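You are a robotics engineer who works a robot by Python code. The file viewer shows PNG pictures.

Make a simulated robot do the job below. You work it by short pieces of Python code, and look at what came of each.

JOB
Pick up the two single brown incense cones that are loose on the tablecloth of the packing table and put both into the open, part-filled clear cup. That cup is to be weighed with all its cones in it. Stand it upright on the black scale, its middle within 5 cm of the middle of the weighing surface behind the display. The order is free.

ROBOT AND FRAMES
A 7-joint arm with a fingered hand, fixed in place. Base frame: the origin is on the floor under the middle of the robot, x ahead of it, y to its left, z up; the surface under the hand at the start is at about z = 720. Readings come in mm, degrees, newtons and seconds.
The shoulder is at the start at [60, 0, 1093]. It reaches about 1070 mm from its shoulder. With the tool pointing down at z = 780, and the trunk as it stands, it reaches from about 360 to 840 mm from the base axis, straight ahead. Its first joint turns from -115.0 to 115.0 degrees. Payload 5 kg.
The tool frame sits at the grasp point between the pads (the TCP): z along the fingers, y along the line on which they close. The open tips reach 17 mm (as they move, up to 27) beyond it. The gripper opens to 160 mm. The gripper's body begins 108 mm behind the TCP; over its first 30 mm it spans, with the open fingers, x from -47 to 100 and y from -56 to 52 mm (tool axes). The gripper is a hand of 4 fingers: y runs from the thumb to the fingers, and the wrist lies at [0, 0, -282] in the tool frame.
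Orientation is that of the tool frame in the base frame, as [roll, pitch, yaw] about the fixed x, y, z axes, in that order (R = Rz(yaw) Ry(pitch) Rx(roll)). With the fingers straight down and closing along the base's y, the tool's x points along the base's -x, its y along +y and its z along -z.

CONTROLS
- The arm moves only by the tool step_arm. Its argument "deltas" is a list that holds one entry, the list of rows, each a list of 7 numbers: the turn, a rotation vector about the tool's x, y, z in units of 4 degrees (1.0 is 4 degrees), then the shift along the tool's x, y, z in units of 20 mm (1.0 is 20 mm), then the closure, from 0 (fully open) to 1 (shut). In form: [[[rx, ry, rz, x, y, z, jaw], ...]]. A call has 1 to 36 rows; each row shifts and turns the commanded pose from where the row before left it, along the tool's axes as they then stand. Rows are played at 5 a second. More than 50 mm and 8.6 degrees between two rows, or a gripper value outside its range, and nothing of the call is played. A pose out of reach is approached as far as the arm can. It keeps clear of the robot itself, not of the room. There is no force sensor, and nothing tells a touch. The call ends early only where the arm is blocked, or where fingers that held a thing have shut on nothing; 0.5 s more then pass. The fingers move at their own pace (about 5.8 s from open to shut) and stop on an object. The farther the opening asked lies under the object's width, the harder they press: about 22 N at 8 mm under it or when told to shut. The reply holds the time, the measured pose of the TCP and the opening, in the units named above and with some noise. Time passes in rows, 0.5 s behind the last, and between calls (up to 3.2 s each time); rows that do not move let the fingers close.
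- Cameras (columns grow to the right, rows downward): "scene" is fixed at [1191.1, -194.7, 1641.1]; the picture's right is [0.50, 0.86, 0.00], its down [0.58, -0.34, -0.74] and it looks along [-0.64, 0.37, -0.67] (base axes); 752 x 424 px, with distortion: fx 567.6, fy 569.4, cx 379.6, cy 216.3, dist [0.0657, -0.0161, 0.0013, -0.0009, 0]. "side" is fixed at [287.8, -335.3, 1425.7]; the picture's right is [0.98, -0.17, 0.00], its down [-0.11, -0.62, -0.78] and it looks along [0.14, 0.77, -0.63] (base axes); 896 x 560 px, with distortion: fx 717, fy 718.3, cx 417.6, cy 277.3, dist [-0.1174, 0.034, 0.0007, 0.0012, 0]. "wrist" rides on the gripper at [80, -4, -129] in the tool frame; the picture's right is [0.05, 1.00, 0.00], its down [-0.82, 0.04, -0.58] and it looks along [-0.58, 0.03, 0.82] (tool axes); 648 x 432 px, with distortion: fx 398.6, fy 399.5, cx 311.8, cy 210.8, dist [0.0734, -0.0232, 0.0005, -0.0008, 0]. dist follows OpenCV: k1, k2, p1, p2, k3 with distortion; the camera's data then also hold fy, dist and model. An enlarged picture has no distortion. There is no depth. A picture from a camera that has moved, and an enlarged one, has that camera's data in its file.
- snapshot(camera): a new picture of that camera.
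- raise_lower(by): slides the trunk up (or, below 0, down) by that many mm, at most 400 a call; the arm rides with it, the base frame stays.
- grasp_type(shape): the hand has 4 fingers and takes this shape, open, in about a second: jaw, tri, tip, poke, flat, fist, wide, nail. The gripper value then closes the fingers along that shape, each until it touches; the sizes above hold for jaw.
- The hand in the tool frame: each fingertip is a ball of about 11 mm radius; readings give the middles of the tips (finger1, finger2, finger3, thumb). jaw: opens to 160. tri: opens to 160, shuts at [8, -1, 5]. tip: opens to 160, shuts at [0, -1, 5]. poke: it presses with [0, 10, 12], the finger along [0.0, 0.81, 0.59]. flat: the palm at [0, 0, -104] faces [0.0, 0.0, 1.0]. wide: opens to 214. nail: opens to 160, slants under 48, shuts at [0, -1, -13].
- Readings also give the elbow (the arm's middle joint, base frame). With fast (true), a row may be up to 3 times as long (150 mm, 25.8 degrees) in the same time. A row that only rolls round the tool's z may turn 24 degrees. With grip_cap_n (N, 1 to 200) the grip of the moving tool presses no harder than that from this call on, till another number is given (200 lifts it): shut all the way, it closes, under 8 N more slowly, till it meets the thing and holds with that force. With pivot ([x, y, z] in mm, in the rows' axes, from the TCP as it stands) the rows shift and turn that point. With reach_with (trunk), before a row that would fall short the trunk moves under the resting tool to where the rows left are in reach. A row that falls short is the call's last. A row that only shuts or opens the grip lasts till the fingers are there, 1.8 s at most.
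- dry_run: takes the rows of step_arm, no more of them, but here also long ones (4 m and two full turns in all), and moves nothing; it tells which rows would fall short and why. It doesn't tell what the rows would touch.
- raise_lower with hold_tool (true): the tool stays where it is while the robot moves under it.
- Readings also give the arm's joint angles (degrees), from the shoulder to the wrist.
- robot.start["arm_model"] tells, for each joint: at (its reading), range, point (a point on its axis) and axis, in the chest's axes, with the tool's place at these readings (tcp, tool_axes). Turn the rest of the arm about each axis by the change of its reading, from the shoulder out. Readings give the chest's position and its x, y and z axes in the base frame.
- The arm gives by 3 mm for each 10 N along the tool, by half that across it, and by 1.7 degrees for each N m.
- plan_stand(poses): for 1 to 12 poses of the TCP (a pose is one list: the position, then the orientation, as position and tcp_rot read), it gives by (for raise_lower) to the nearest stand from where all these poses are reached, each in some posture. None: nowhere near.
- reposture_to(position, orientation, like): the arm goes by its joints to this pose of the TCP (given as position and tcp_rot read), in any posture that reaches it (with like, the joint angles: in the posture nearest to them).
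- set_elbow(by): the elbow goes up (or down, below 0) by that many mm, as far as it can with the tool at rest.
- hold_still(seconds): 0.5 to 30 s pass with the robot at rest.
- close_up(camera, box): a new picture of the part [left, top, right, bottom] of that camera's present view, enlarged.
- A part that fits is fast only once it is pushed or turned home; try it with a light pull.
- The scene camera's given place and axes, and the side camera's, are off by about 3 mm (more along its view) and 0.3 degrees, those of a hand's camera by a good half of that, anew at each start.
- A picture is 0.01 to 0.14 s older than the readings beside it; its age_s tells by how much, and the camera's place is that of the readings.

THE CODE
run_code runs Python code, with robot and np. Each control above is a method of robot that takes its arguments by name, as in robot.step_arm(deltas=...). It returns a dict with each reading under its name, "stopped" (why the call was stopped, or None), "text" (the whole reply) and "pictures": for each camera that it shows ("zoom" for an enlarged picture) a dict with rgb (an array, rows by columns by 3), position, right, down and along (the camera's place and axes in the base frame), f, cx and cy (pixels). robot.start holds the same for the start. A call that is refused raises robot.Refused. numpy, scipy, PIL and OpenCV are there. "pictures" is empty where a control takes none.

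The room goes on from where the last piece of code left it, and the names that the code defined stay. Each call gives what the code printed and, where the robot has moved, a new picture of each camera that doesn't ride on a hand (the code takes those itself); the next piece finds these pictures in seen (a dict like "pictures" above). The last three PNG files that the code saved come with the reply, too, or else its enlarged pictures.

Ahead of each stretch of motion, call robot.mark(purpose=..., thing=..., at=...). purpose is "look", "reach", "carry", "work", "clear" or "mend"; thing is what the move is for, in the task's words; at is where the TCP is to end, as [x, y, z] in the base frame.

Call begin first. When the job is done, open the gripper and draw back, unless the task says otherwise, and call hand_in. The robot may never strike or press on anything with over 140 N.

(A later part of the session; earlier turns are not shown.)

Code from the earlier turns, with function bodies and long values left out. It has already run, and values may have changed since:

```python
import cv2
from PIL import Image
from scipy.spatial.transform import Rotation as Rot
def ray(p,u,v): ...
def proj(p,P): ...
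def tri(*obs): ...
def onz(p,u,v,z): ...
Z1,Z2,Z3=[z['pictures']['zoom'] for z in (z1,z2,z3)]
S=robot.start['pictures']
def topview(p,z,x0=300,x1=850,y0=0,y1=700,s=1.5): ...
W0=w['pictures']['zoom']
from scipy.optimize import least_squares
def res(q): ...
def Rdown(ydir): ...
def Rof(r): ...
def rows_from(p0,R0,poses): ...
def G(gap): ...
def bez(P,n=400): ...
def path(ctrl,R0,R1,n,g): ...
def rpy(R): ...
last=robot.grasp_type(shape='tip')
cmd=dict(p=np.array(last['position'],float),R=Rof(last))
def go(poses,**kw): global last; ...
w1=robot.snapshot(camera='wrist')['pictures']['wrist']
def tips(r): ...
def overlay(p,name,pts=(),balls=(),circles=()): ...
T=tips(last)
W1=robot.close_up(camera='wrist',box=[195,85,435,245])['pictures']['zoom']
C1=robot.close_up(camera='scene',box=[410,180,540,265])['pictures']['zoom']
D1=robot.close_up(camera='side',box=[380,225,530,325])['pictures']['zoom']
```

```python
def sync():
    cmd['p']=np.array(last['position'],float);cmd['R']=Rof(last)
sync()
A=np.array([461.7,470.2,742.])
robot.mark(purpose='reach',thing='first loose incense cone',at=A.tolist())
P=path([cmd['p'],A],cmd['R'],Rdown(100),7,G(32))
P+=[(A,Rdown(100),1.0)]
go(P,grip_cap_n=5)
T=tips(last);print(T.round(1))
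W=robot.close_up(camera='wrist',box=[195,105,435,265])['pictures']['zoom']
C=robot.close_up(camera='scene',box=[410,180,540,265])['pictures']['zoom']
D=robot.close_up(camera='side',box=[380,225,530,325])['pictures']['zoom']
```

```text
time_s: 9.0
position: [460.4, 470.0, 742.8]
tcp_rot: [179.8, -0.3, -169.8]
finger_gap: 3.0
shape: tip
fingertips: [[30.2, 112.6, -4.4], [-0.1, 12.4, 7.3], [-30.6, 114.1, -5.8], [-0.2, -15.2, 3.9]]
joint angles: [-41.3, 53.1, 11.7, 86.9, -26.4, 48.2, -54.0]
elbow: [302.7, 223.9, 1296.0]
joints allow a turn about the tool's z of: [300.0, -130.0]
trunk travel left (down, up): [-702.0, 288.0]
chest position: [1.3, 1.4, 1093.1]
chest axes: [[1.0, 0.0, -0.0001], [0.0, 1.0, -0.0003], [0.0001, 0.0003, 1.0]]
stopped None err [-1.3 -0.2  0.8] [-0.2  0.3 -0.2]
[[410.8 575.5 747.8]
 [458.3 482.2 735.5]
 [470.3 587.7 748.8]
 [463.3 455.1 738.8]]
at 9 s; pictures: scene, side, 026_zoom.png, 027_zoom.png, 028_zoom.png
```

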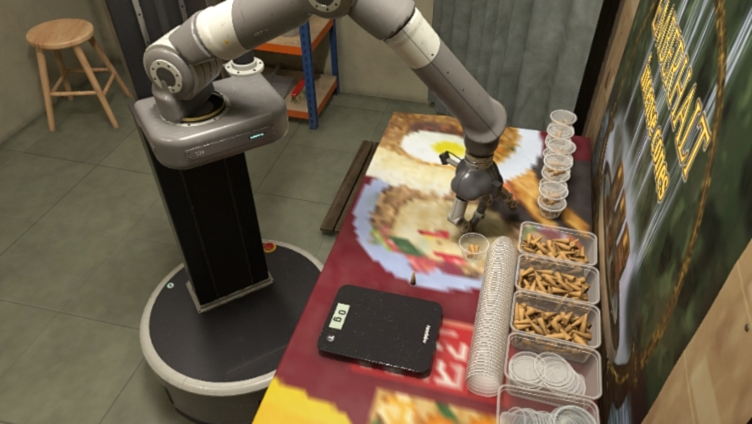

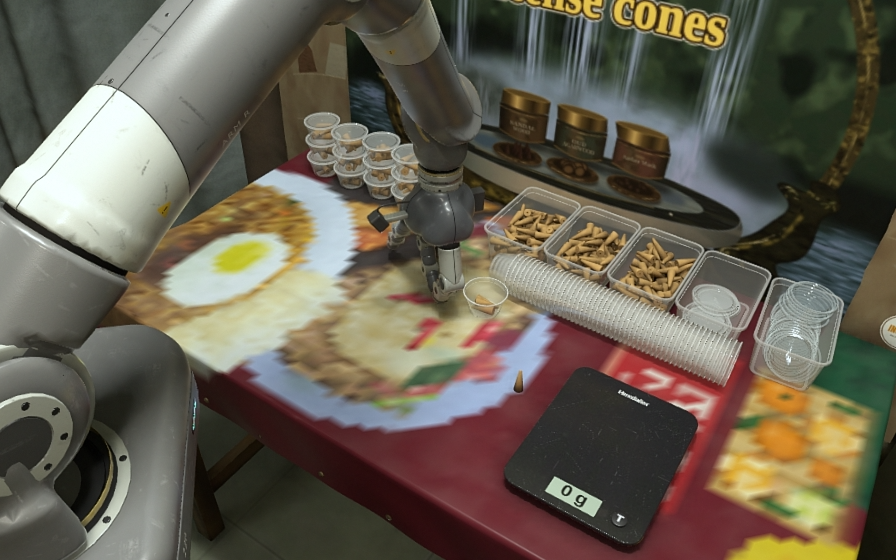

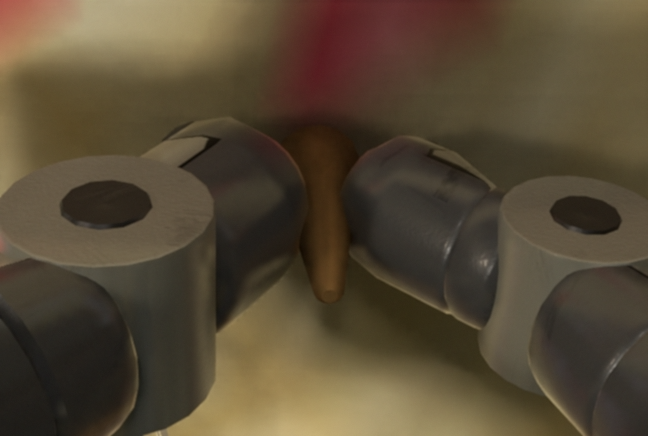

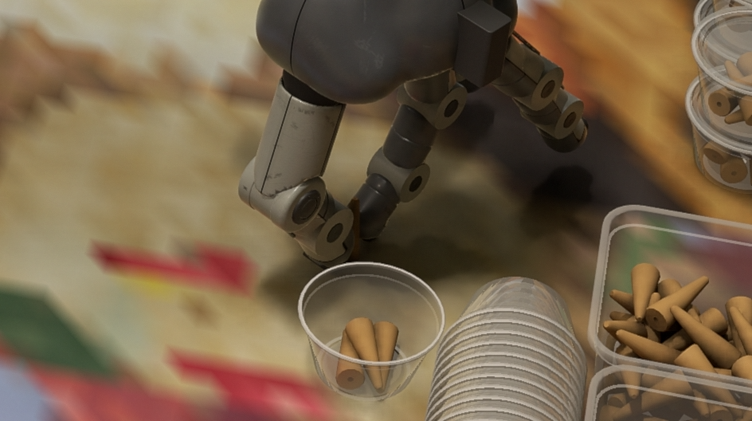

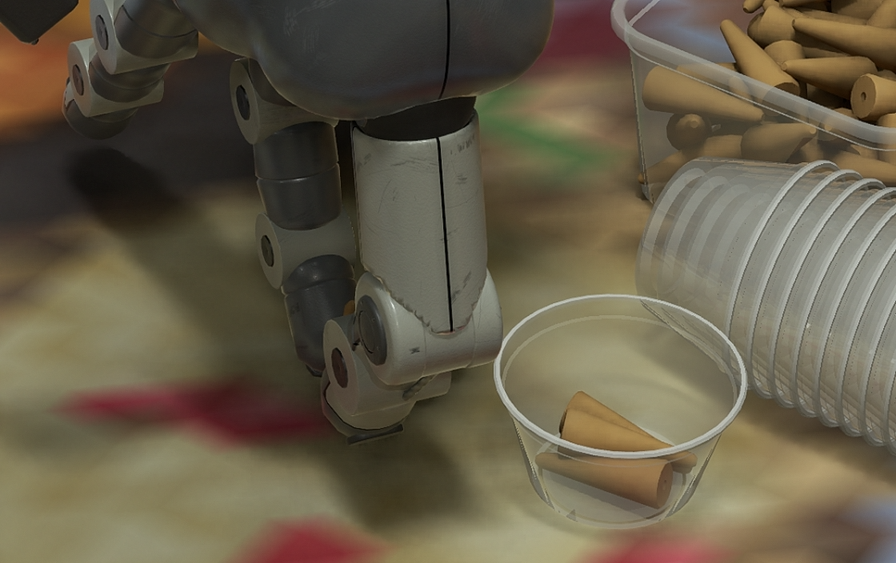

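```python
sync()
CUP=np.array([524.8,433.5])
R135=Rdown(135)
DA=np.r_[CUP,773.]+2*R135[:,1]-3*R135[:,0]
robot.mark(purpose='carry',thing='first loose incense cone into the open cup',at=DA.round(1).tolist())
go(path([cmd['p'],[460.5,470,815],[DA[0],DA[1],822],DA],cmd['R'],R135,13,1.0))
T=tips(last);print(T.round(1))
W=robot.close_up(camera='wrist',box=[165,75,465,275])['pictures']['zoom']
C=robot.close_up(camera='scene',box=[410,190,540,275])['pictures']['zoom']
D=robot.close_up(camera='side',box=[410,230,560,330])['pictures']['zoom']
```

```text
time_s: 12.1
position: [526.1, 437.4, 771.6]
tcp_rot: [-179.8, -0.2, -135.0]
finger_gap: 2.9
shape: tip
fingertips: [[29.5, 110.3, -2.7], [-0.1, 12.4, 7.3], [-29.3, 99.7, 2.0], [-0.2, -15.2, 3.9]]
joint angles: [-30.8, 53.9, 19.0, 81.7, -35.7, 56.1, -93.3]
elbow: [338.5, 183.1, 1290.0]
joints allow a turn about the tool's z of: [340.0, -90.0]
trunk travel left (down, up): [-702.0, 288.0]
chest position: [1.4, 1.2, 1093.1]
chest axes: [[1.0, 0.0, -0.0002], [0.0, 1.0, -0.0001], [0.0002, 0.0001, 1.0]]
stopped None err [ 0.6  0.4 -1.4] [ 0.2  0.2 -0. ]
[[427.2 494.5 774. ]
 [517.4 446.2 764.3]
 [476.3 528.6 769.1]
 [537.  426.8 767.8]]
at 12 s; pictures: scene, side, 032_zoom.png, 033_zoom.png, 034_zoom.png
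```

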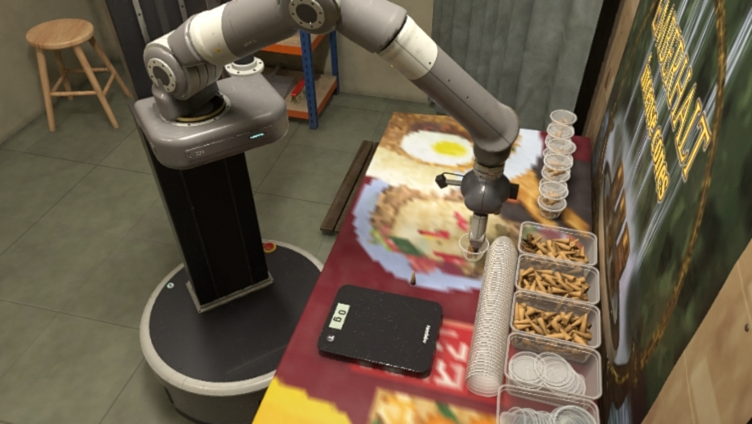

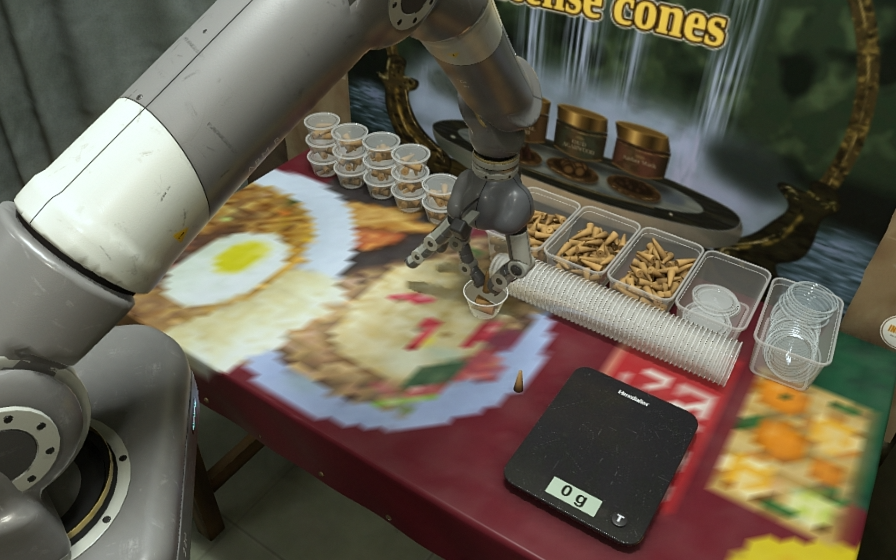

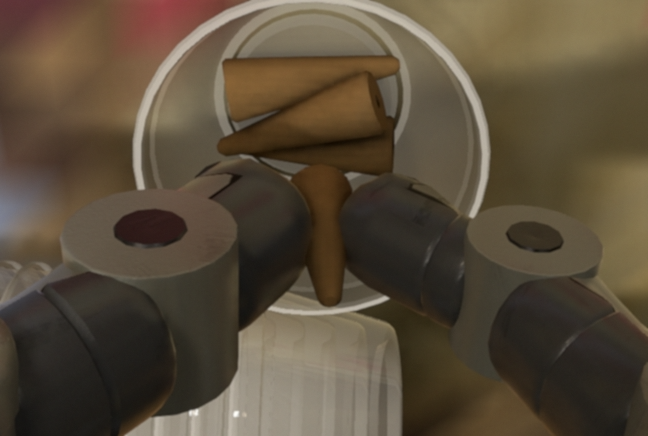

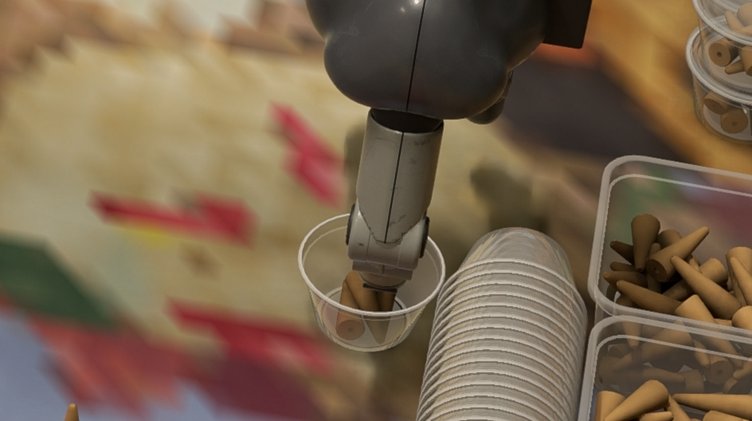

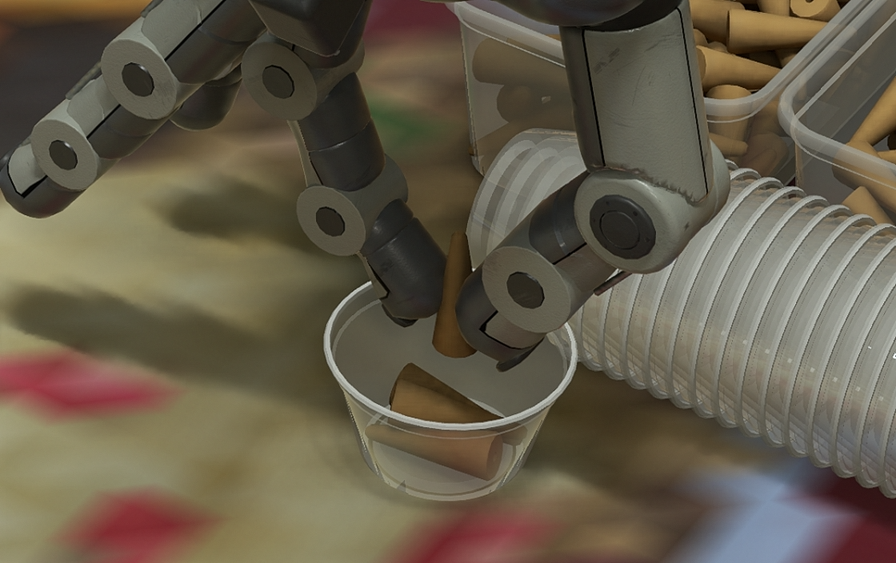

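```python
sync()
robot.mark(purpose='clear',thing='first loose incense cone',at=cmd['p'].round(1).tolist())
go([(cmd['p'],cmd['R'],G(14))],grip_cap_n=200)
W=robot.close_up(camera='wrist',box=[165,55,465,255])['pictures']['zoom']
D=robot.close_up(camera='side',box=[410,230,560,330])['pictures']['zoom']
```

```text
time_s: 13.6
position: [525.9, 437.6, 771.9]
tcp_rot: [-179.8, -0.1, -135.0]
finger_gap: 12.0
shape: tip
fingertips: [[29.5, 120.2, -10.9], [-0.4, 18.2, 7.0], [-30.3, 122.7, -14.0], [-0.6, -19.8, 4.3]]
joint angles: [-30.8, 53.8, 19.0, 81.8, -35.7, 56.0, -93.3]
elbow: [338.5, 183.1, 1290.0]
joints allow a turn about the tool's z of: [340.0, -90.0]
trunk travel left (down, up): [-702.0, 288.0]
chest position: [1.3, 1.4, 1093.1]
chest axes: [[1.0, 0.0, -0.0001], [0.0, 1.0, -0.0002], [0.0001, 0.0002, 1.0]]
stopped None err [-0.2  0.2  0.3] [ 0.  -0.1  0. ]
at 14 s; pictures: scene, side, 038_zoom.png, 039_zoom.png
```

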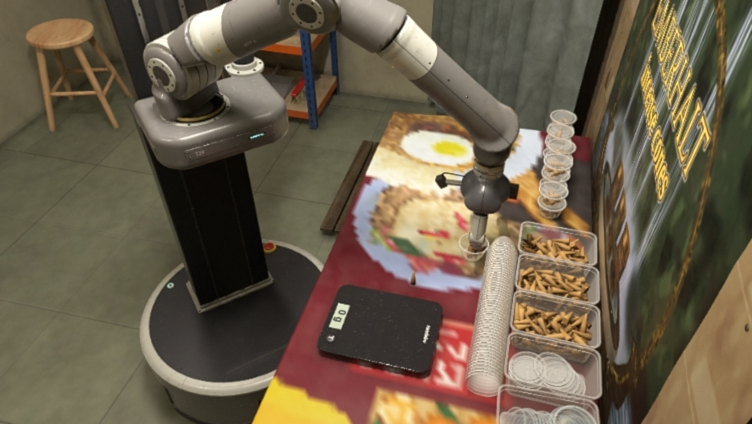

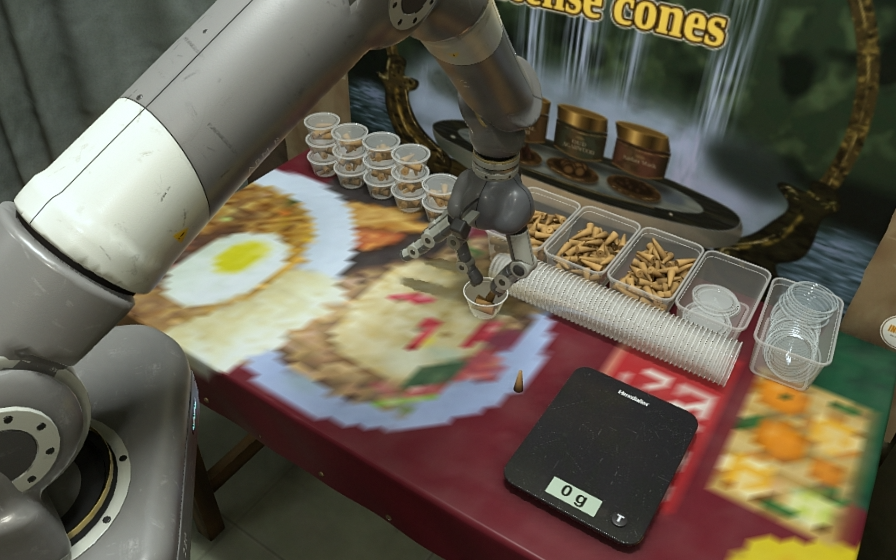

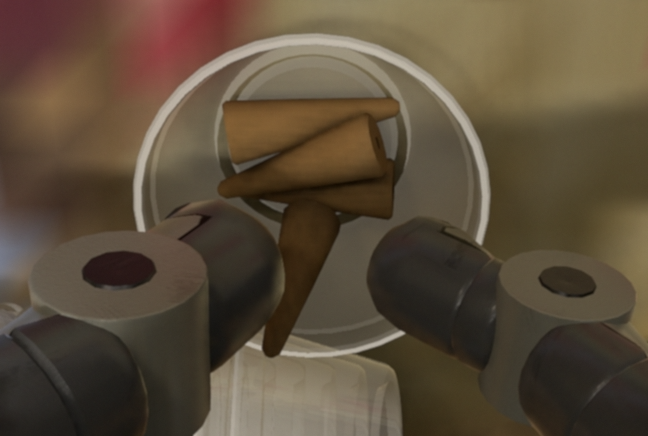

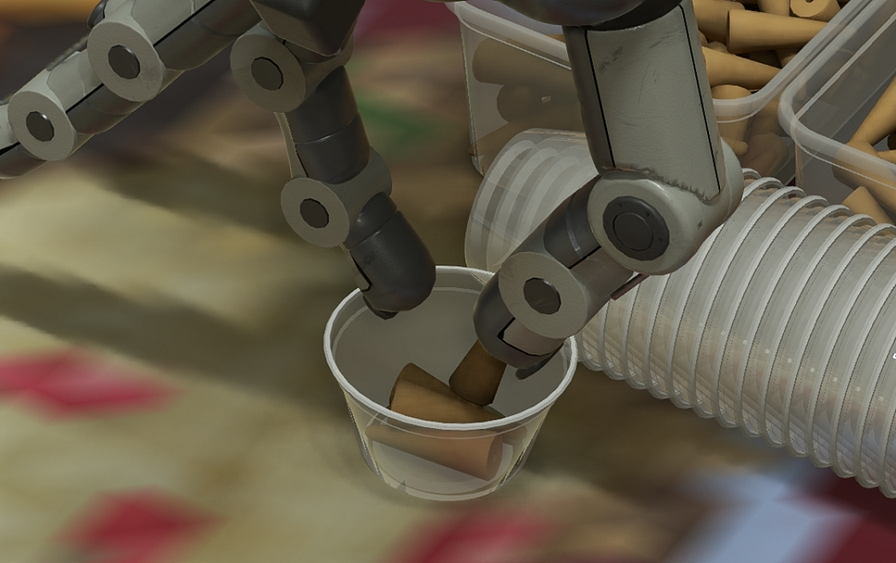

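```python
sync()
B=np.array([530.1,271.3])
robot.mark(purpose='reach',thing='second loose incense cone',at=[530.1,271.3,742])
P=path([cmd['p'],cmd['p']+[0,0,50],[B[0],B[1],835],[B[0],B[1],785]],cmd['R'],R135,13,G(30))
P=[(p,R,G(14) if i<3 else g) for i,(p,R,g) in enumerate(P)]
go(P)
T=tips(last);print(T.round(1))
W2=robot.close_up(camera='wrist',box=[195,85,435,245])['pictures']['zoom']
C2=robot.close_up(camera='scene',box=[370,215,510,305])['pictures']['zoom']
D2=robot.close_up(camera='side',box=[420,270,630,410])['pictures']['zoom']
for p,nm in((W2,'a.png'),(C2,'b.png'),(D2,'c.png')):
    overlay(p,nm,pts=[[*B,756],[*B,720]],balls=[T[1],T[3]],circles=[([*B,720],6.5)])
```

```text
time_s: 16.5
position: [529.4, 271.8, 785.4]
tcp_rot: [179.9, 0.0, -135.0]
finger_gap: 29.7
shape: tip
fingertips: [[29.7, 119.5, -9.6], [-0.4, 25.4, 5.8], [-30.7, 125.2, -15.0], [-0.2, -27.9, 4.0]]
joint angles: [-14.4, 42.0, 19.9, 103.9, -33.2, 44.0, -99.6]
elbow: [332.5, 84.4, 1351.4]
joints allow a turn about the tool's z of: [360.0, -90.0]
trunk travel left (down, up): [-702.0, 288.0]
chest position: [1.3, 1.3, 1093.1]
chest axes: [[1.0, 0.0, -0.0001], [0.0, 1.0, -0.0002], [0.0001, 0.0002, 1.0]]
stopped None err [-0.7  0.5  0.4] [-0.1 -0.  -0. ]
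[[423.9 335.3 795.2]
 [511.7 290.1 779.6]
 [462.6 382.  800.6]
 [549.3 252.2 781.4]]
at 17 s; pictures: scene, side, a.png, b.png, c.png
```

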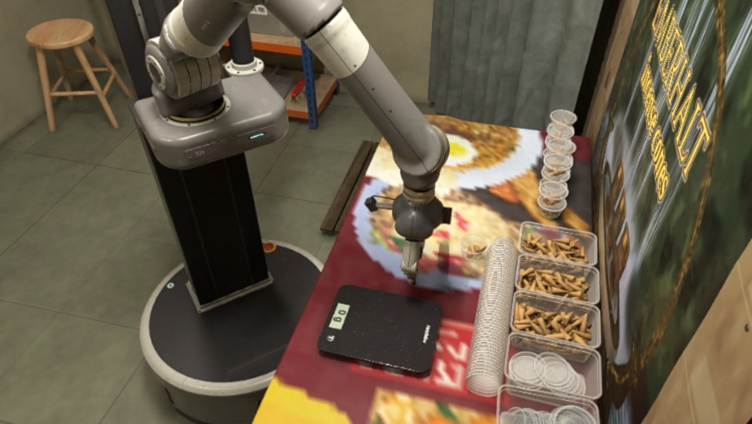

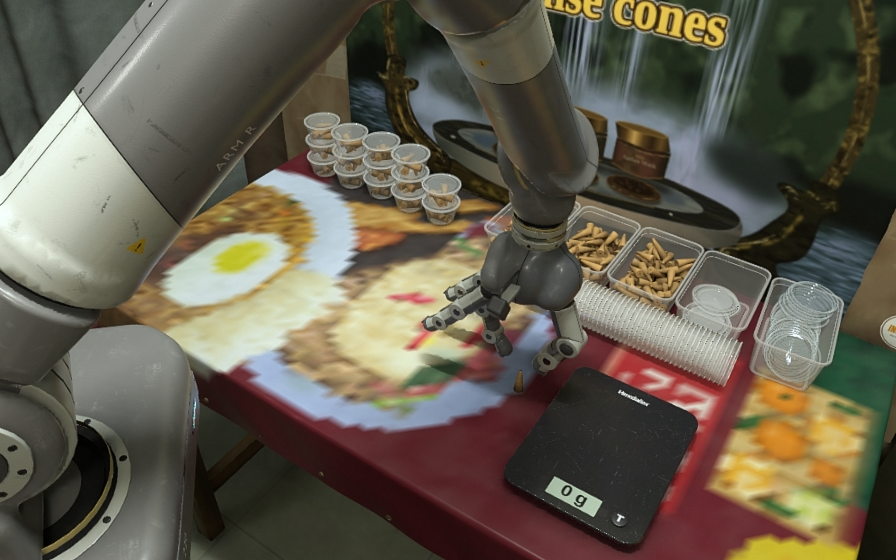

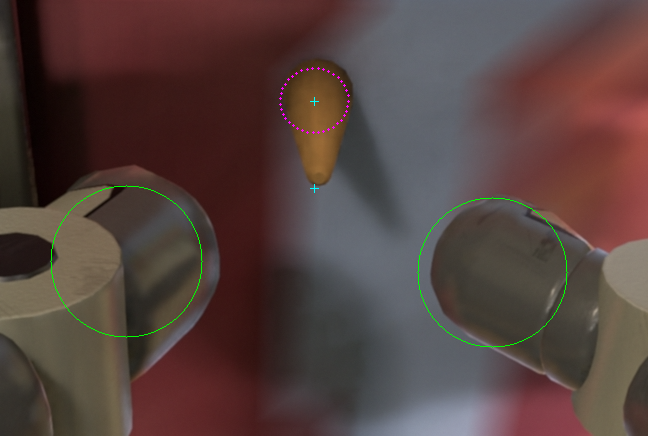

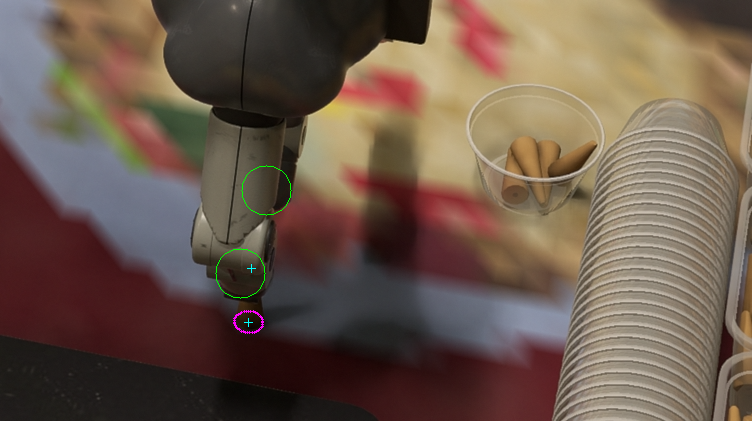

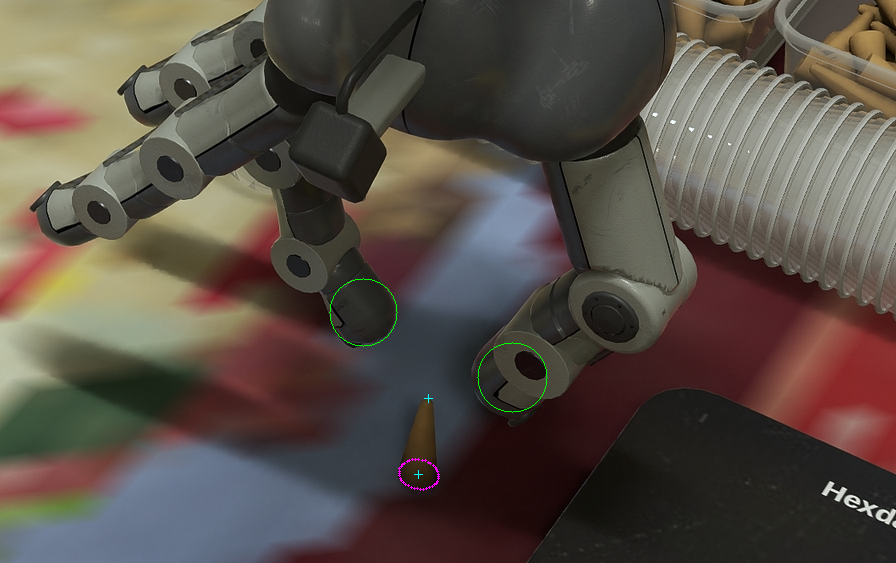

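```python
print(onz(W2,318,92,720),onz(W2,319,179,756))
sync()
Bg=np.array([529.1,271.0,742.5])
robot.mark(purpose='reach',thing='second loose incense cone',at=Bg.tolist())
P=path([cmd['p'],Bg],cmd['R'],R135,7,G(30))+[(Bg,R135,1.0)]
go(P,grip_cap_n=5)
W=robot.close_up(camera='wrist',box=[195,105,435,265])['pictures']['zoom']
D=robot.close_up(camera='side',box=[420,270,630,410])['pictures']['zoom']
C3=robot.close_up(camera='scene',box=[420,215,530,280])['pictures']['zoom']
```

```text
[528.3 270.5 720. ] [528.4 270.7 756. ]
time_s: 20.0
position: [529.7, 270.1, 742.2]
tcp_rot: [179.9, 0.0, -135.0]
finger_gap: 5.7
shape: tip
fingertips: [[30.7, 108.3, -1.9], [0.1, 13.4, 6.0], [-30.1, 113.3, -6.6], [-0.6, -13.7, 3.8]]
joint angles: [-15.6, 46.7, 18.1, 103.2, -34.1, 39.3, -96.6]
elbow: [354.0, 97.0, 1328.6]
joints allow a turn about the tool's z of: [360.0, -90.0]
trunk travel left (down, up): [-702.0, 288.0]
chest position: [1.3, 1.3, 1093.1]
chest axes: [[1.0, 0.0, -0.0001], [0.0, 1.0, -0.0002], [0.0001, 0.0002, 1.0]]
stopped None err [ 0.6 -0.9 -0.3] [-0.1  0.  -0. ]
at 20 s; pictures: scene, side, 049_zoom.png, 050_zoom.png, 051_zoom.png
```

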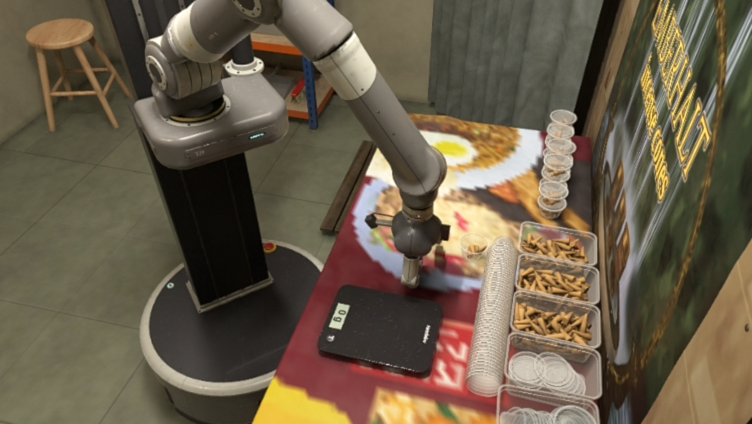

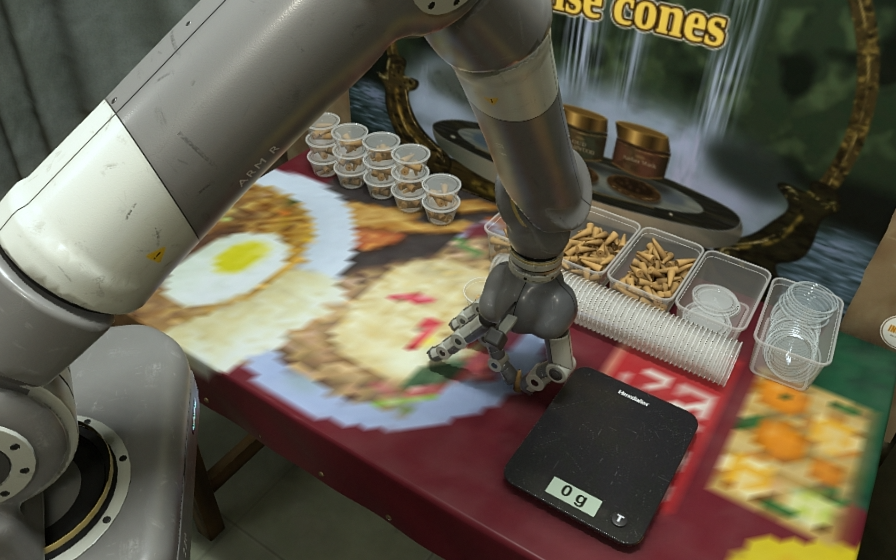

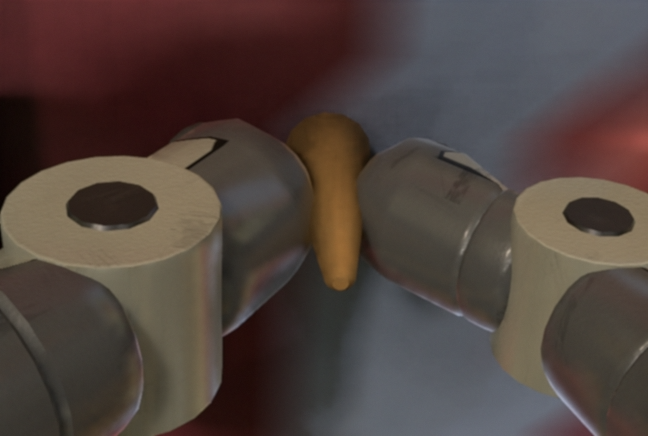

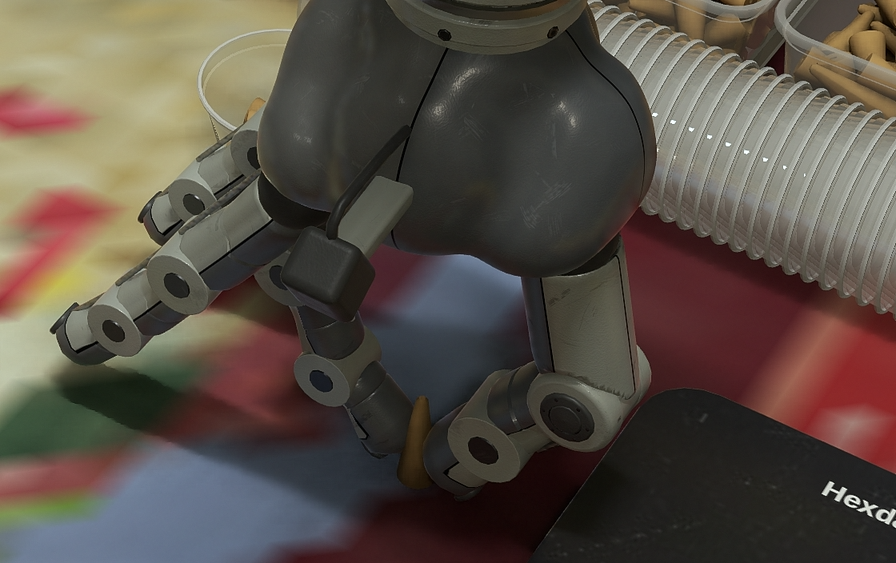

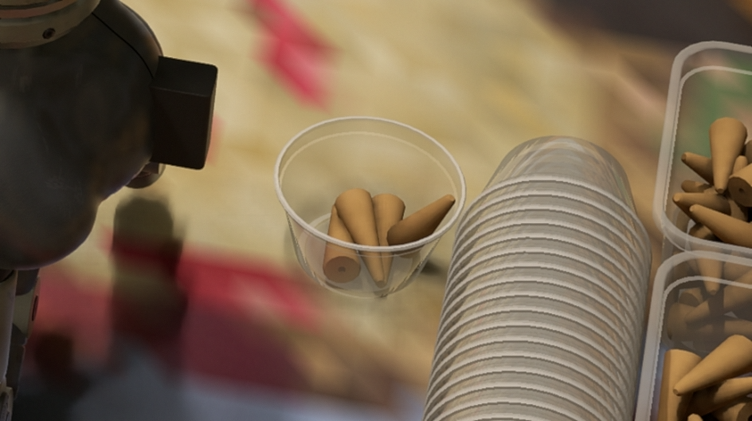

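```python
sync()
DB=np.r_[CUP,774.]+1.5*R135[:,1]+6*R135[:,0]
robot.mark(purpose='carry',thing='second loose incense cone into the open cup',at=DB.round(1).tolist())
go(path([cmd['p'],cmd['p']+[0,0,70],[DB[0],DB[1],835],DB],cmd['R'],R135,15,1.0))
T=tips(last);print(T.round(1))
W3=robot.close_up(camera='wrist',box=[165,75,465,275])['pictures']['zoom']
C=robot.close_up(camera='scene',box=[410,190,540,275])['pictures']['zoom']
D=robot.close_up(camera='side',box=[410,230,560,330])['pictures']['zoom']
```

```text
time_s: 21.4
position: [527.5, 293.7, 784.7]
tcp_rot: [-180.0, 0.0, -135.0]
finger_gap: 0.0
shape: tip
fingertips: [[29.9, 121.8, -13.7], [0.2, 8.7, 5.9], [-29.8, 120.8, -11.6], [-0.3, -11.6, 3.5]]
joint angles: [-17.5, 43.2, 18.8, 101.9, -32.5, 44.6, -98.5]
elbow: [335.7, 98.4, 1350.4]
joints allow a turn about the tool's z of: [360.0, -90.0]
trunk travel left (down, up): [-703.0, 287.0]
chest position: [-0.8, -0.0, 1094.3]
chest axes: [[1.0, 0.0, 0.0001], [0.0, 1.0, -0.0003], [-0.0001, 0.0003, 1.0]]
stopped in row 5: the held thing left the tool; the commanded pose is now the measured one
stopped stopped in row 5: the held thing left the tool; the commanded pose is now the measured one err [   8.  -136.6   10.7] [ 0. -0. -0.]
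[[420.2 358.7 798.4]
 [521.2 299.7 778.8]
 [463.2 400.2 796.3]
 [535.9 285.7 781.2]]
at 21 s; pictures: scene, side, 055_zoom.png, 056_zoom.png, 057_zoom.png
```

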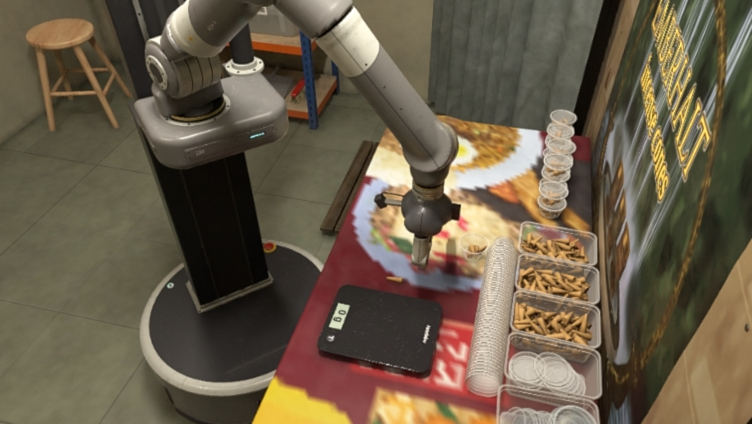

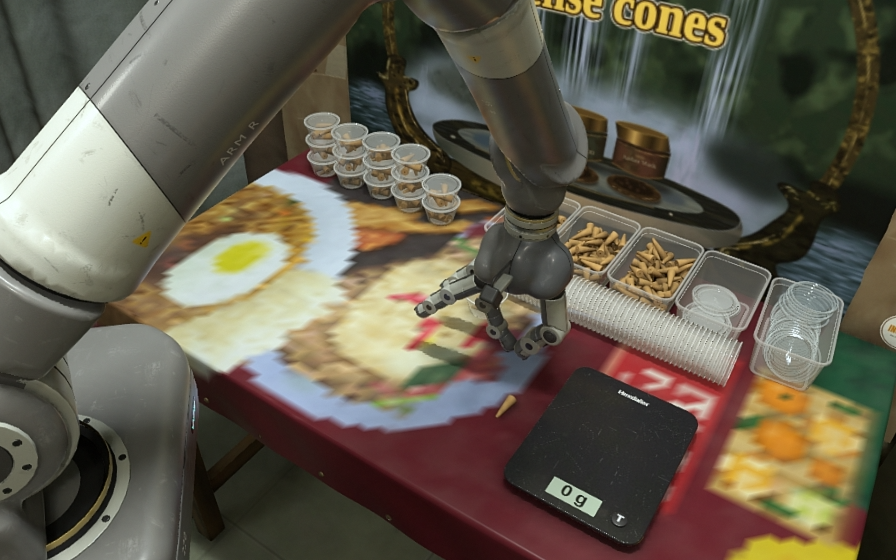

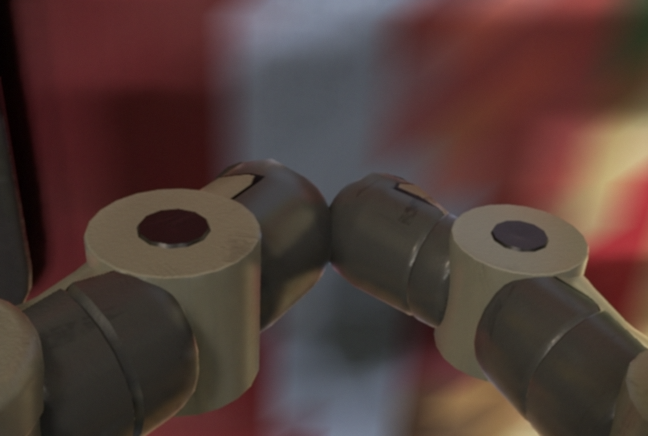

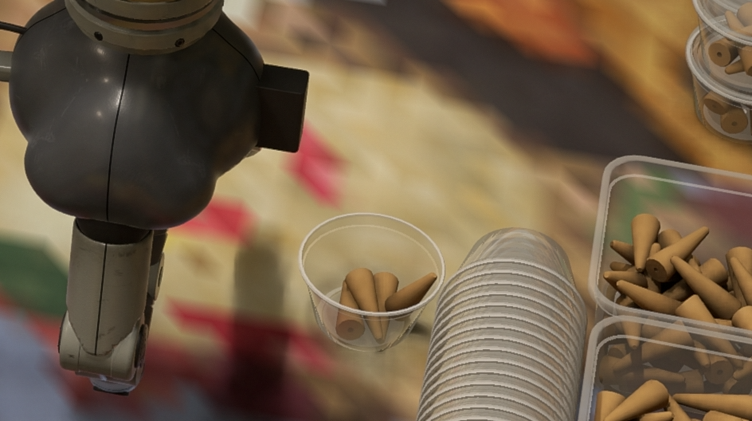

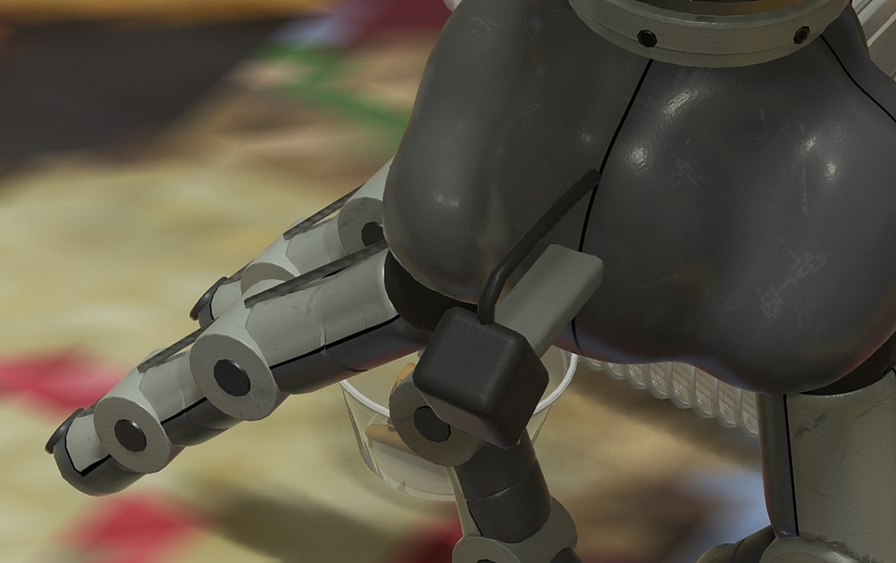

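```python
C4=robot.close_up(camera='scene',box=[350,240,470,308])['pictures']['zoom']
D4=robot.close_up(camera='side',box=[440,335,590,429])['pictures']['zoom']
w4=robot.snapshot(camera='wrist')['pictures']['wrist']
Image.fromarray(C4['rgb']).save('a.png');Image.fromarray(D4['rgb']).save('b.png');Image.fromarray(w4['rgb']).save('c.png')
```

```text
at 21 s; pictures: a.png, b.png, c.png
```

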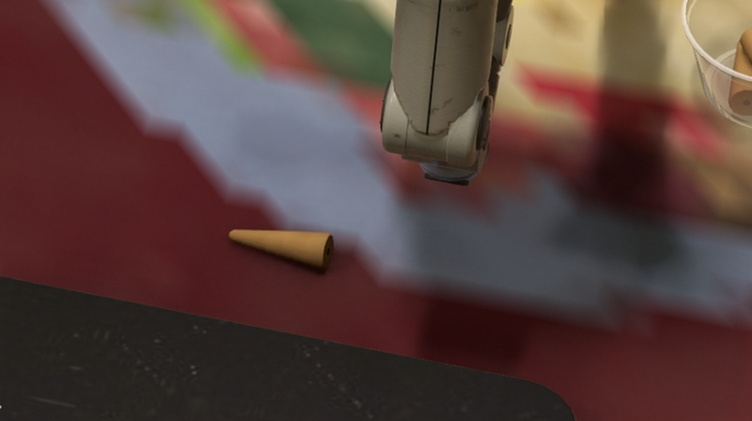

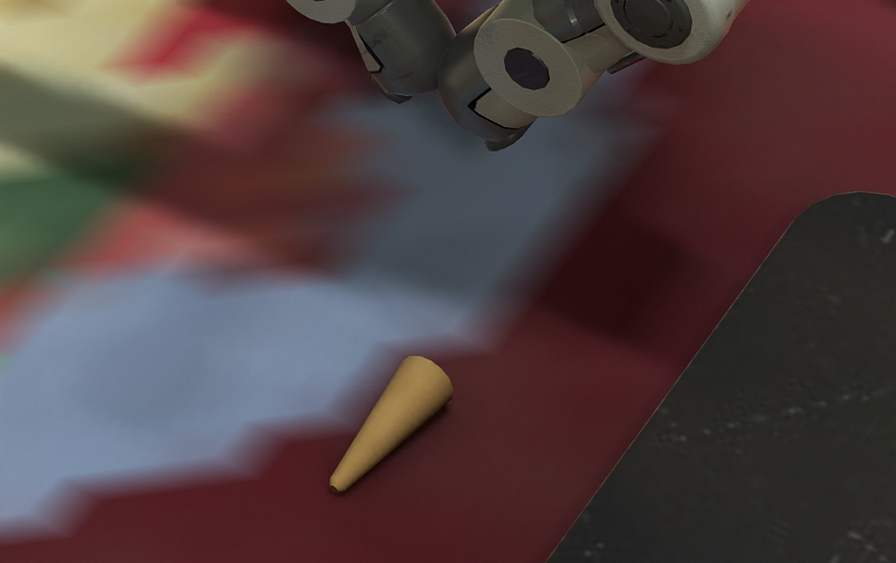

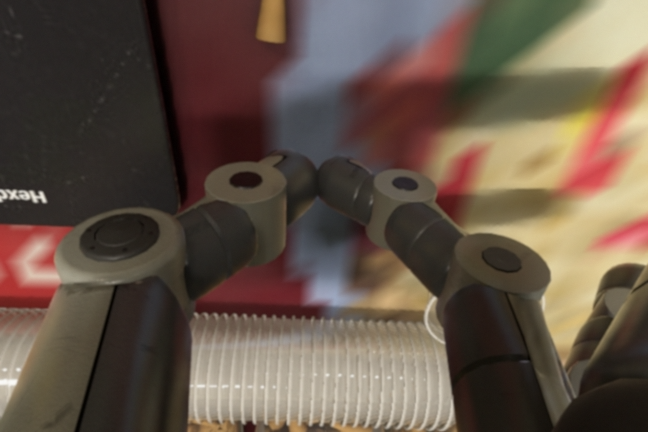

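```python
tp=tri((C4,231,235),(D4,336,487));bs=tri((C4,328,250),(D4,428,381),(w4,270.5,36))
print(tp,bs, onz(C4,231,235,722),onz(D4,336,487,722),onz(C4,328,250,726.4),onz(D4,428,381,726.4))
ax=(tp[0]-bs[0])[:2];L=np.linalg.norm(ax);ax/=L;hd=np.degrees(np.arctan2(ax[1],ax[0]))%360
Gp=bs[0][:2]+10*ax
print(L,hd,Gp)
RN=Rdown(hd-90)
robot.mark(purpose='mend',thing='second loose incense cone, which slipped and lies on the cloth',at=[float(Gp[0]),float(Gp[1]),721])
last=robot.grasp_type(shape='nail');print(last['text'])
sync()
go(path([cmd['p'],[Gp[0],Gp[1],785],[Gp[0],Gp[1],762]],cmd['R'],RN,23,G(24)),grip_cap_n=200)
T=tips(last);print(T.round(1))
W5=robot.close_up(camera='wrist',box=[165,75,465,275])['pictures']['zoom']
C5=robot.close_up(camera='scene',box=[340,230,470,308])['pictures']['zoom']
D5=robot.close_up(camera='side',box=[390,300,600,440])['pictures']['zoom']
for p,nm in((W5,'a.png'),(C5,'b.png'),(D5,'c.png')):
    overlay(p,nm,pts=[tp[0],bs[0],[*Gp,725.2]],balls=[T[1],T[3]])
```

```text
(array([489.1, 230.5, 720.6]), [0.9, 0.9]) (array([514.4, 252.3, 724.7]), [2.4, 1.4, 2.1]) [489.5 230.8 722. ] [488.8 228.2 722. ] [515.5 254.1 726.4] [514.8 249.8 726.4]
33.39655670873867 220.75016285047704 [506.82436871 245.77238094]
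time_s: 22.3
position: [527.6, 293.8, 784.9]
tcp_rot: [179.9, 0.0, -135.0]
finger_gap: 159.8
shape: nail
fingertips: [[30.3, 123.8, -15.5], [-0.5, 87.2, 8.3], [-30.2, 124.0, -13.7], [0.0, -83.7, 7.1]]
joint angles: [-17.5, 43.2, 18.9, 101.9, -32.5, 44.7, -98.5]
elbow: [335.7, 98.4, 1350.4]
trunk travel left (down, up): [-703.0, 287.0]
chest position: [-0.6, -0.2, 1094.2]
chest axes: [[1.0, 0.0, -0.0001], [0.0, 1.0, -0.0002], [0.0001, 0.0002, 1.0]]
time_s: 29.6
position: [507.4, 246.3, 760.8]
tcp_rot: [180.0, 0.4, -139.1]
finger_gap: 24.0
shape: nail
fingertips: [[30.5, 122.0, -12.0], [-0.2, 22.0, -12.3], [-30.2, 123.6, -13.2], [-0.1, -25.5, -14.0]]
joint angles: [-14.6, 41.5, 17.1, 110.0, -31.3, 36.5, -93.8]
elbow: [332.5, 81.8, 1357.4]
joints allow a turn about the tool's z of: [360.0, -100.0]
trunk travel left (down, up): [-703.0, 287.0]
chest position: [-0.7, -0.2, 1094.2]
chest axes: [[1.0, 0.0, 0.0], [0.0, 1.0, -0.0002], [0.0, 0.0002, 1.0]]
stopped None err [ 0.6  0.5 -1.2] [-0.   -0.4  -0.15]
[[404.4 318.5 772.6]
 [493.1 263.  773.1]
 [449.2 359.4 774.2]
 [524.1 227.  774.8]]
at 30 s; pictures: scene, side, a.png, b.png, c.png
```

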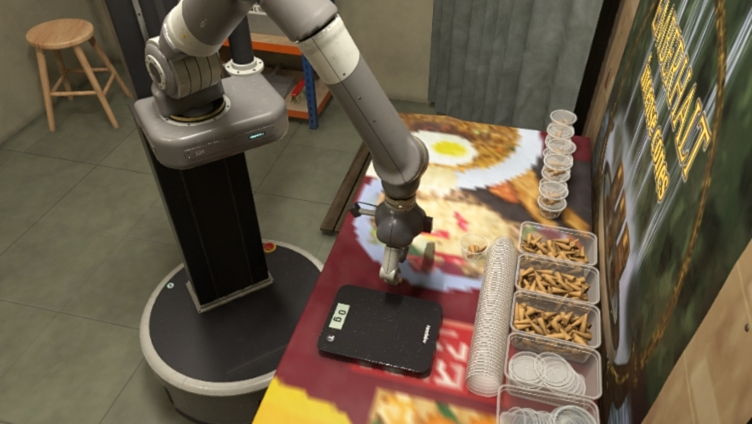

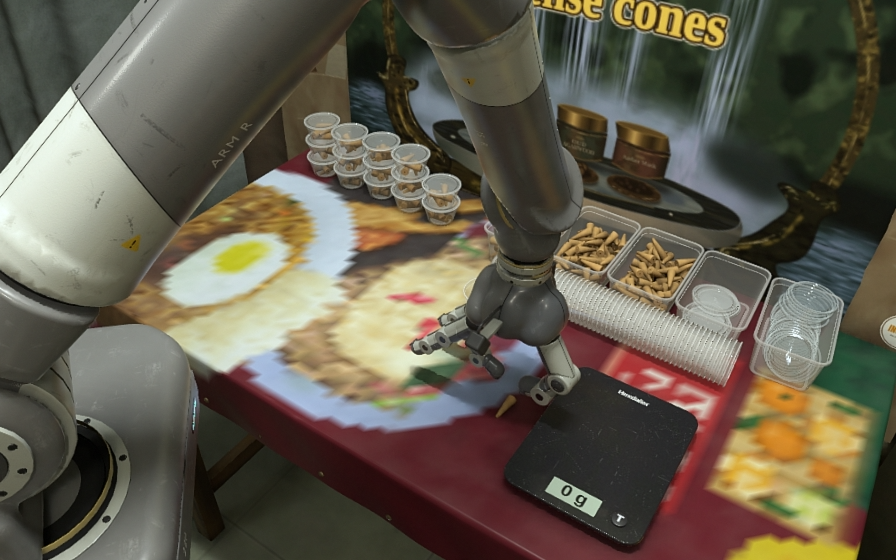

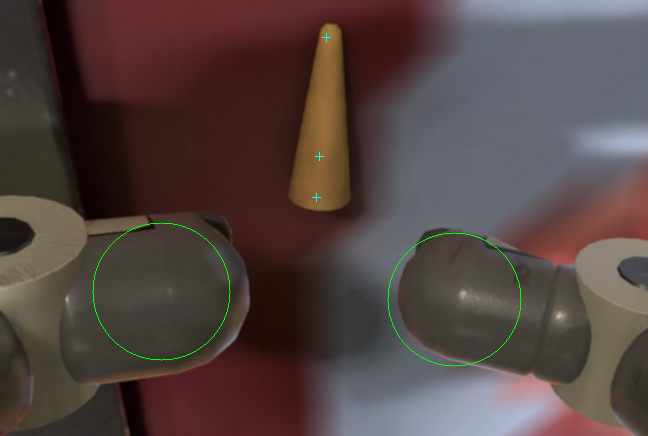

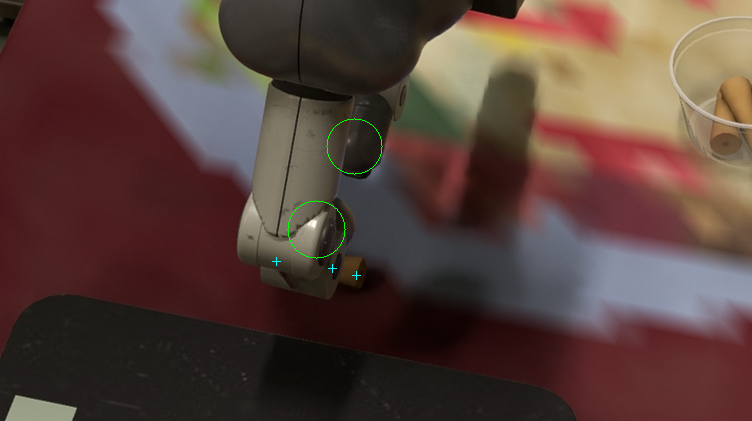

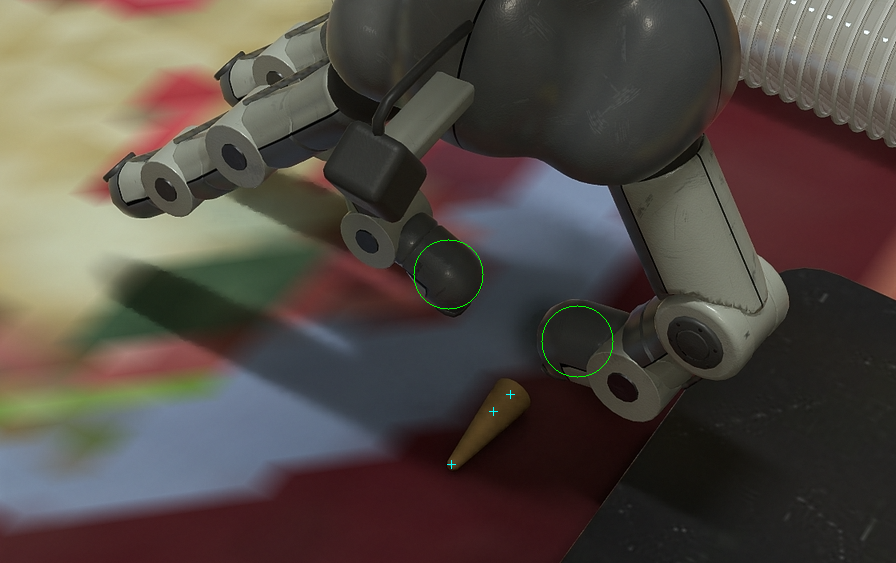

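```python
print('scale edge from wrist',onz(W5,44,0,737),onz(W5,79,195,737),onz(W5,128,425,737))
e0=onz(W5,44,0,737)[:2];e1=onz(W5,128,425,737)[:2];ed=(e1-e0)/np.linalg.norm(e1-e0);en=np.array([-ed[1],ed[0]])
print('cone to scale edge',(Gp-e0)@en)
w5=robot.snapshot(camera='wrist')['pictures']['wrist']
K=tri((D5,622,387),(W5,2,236));print('thumb knuckle face',K,(K[0]-np.array(last['position']))@Rof(last))
K=tri((D5,367,241),(W5,646,272));print('finger knuckle face',K,(K[0]-np.array(last['position']))@Rof(last))
OB={'At':[('s',Z1,186,186),('c',Z2,424,74),('w',W0,518.5,176),('w',W1,329,172)],
'Ab':[('s',Z1,184,301),('c',Z2,417,123),('w',W0,519,107),('w',W1,329,87)],
'Bt':[('s',Z3,232,54),('c',Z2,160,314),('w',W0,41,264),('w',W2,319,179)],
'Bb':[('s',Z3,225.5,102),('c',Z2,156,365),('w',W0,64,194),('w',W2,318,92)],
'Lt':[('c',C4,231,235),('s',D4,336,487),('w',W5,331,27)],
'Lb':[('c',C4,328,250),('s',D4,428,381),('w',w4,270.5,36),('w',W5,320,194)],
'rim':[('s',Z1,483,261),('c',Z2,442,179),('w',W0,424.5,264.5)],
'f1':[('c',C1,397,138),('s',D1,322,173),('w',W1,505,262)],
'f2':[('s',D2,364,311),('w',W2,499,266)],
'f5':[('s',D5,449,275),('w',W5,458,297)]}
names=list(OB);X0=np.array([tri(*[o[1:] for o in OB[n]])[0] for n in names])
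known={'f1':[457,495.1,780.6],'f2':[511.7,290.1,779.6],'f5':[493.1,263,773.1]}
def corr(p,e):
    M=np.stack([p['right'],p['down'],p['along']],1);q=dict(p);M2=M@Rot.from_rotvec(e[3:],degrees=True).as_matrix()
    q['position']=p['position']+M@e[:3];q['right'],q['down'],q['along']=M2.T;return q
def res(x):
    E=dict(zip('scw',x[:18].reshape(3,6)));h=x[18];X=dict(zip(names,x[19:].reshape(-1,3)));r=[]
    for k in 'sc': r+=list(E[k]/[2,2,4,.2,.2,.2])
    r+=list(E['w']/[1.2,1.2,2,.12,.12,.12])
    for n in names:
        for k,p,u,v in OB[n]:
            o,d=ray(corr(p,E[k]),u,v);w_=X[n]-o
            r+=list((w_-d*(w_@d))/(1.5 if p is W0 else 0.5))
        if n in known: r+=list((X[n]-known[n])/0.9)
    r+=[(X['Ab'][2]-h)/.3,(X['Bb'][2]-h)/.3,(X['Lt'][2]-h-2)/.3,(X['Lb'][2]-h-6.45)/.3]
    return np.array(r)
s=least_squares(res,np.r_[np.zeros(18),720,X0.ravel()])
cov=np.linalg.inv(s.jac.T@s.jac)
E=dict(zip('scw',s.x[:18].reshape(3,6)));XX=dict(zip(names,s.x[19:].reshape(-1,3)))
print('h',s.x[18],np.sqrt(cov[18,18]),'cost',s.cost);print({k:v.round(2) for k,v in E.items()});print({k:v.round(1) for k,v in XX.items()})
Image.fromarray(w5['rgb']).save('a.png')
```

```text
scale edge from wrist [514.4 187.  737. ] [541.8 213.5 737. ] [585.5 258.2 737. ]
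cone to scale edge 46.889677475289055
thumb knuckle face (array([530. , 202.8, 779.3]), [0.5, 0.5]) [ 11.26950589 -47.6767683  -18.57912811]
finger knuckle face (array([466.5, 268.3, 788. ]), [1.2, 1.2]) [ 16.31981637  43.4076756  -27.31459852]
h 720.0079464073636 0.8671418767450213 cost 21.156552760937444
{'s': array([-0.21,  0.4 ,  4.68,  0.  ,  0.04,  0.14]), 'c': array([-1.26, -0.33, -4.03, -0.  , -0.03,  0.38]), 'w': array([-0.75,  0.31,  2.23,  0.21, -0.11,  0.08])}
{'At': array([461.8, 469. , 755.4]), 'Ab': array([461.4, 469.2, 720.2]), 'Bt': array([529.2, 270.2, 755.3]), 'Bb': array([528.8, 269.9, 720.1]), 'Lt': array([488.1, 228.7, 721.9]), 'Lb': array([513.9, 250.9, 726.2]), 'rim': array([524.2, 432.1, 754. ]), 'f1': array([457.9, 494.3, 781.1]), 'f2': array([511.5, 289.5, 779.6]), 'f5': array([493.1, 262.5, 772.9])}
at 30 s; pictures: a.png
```

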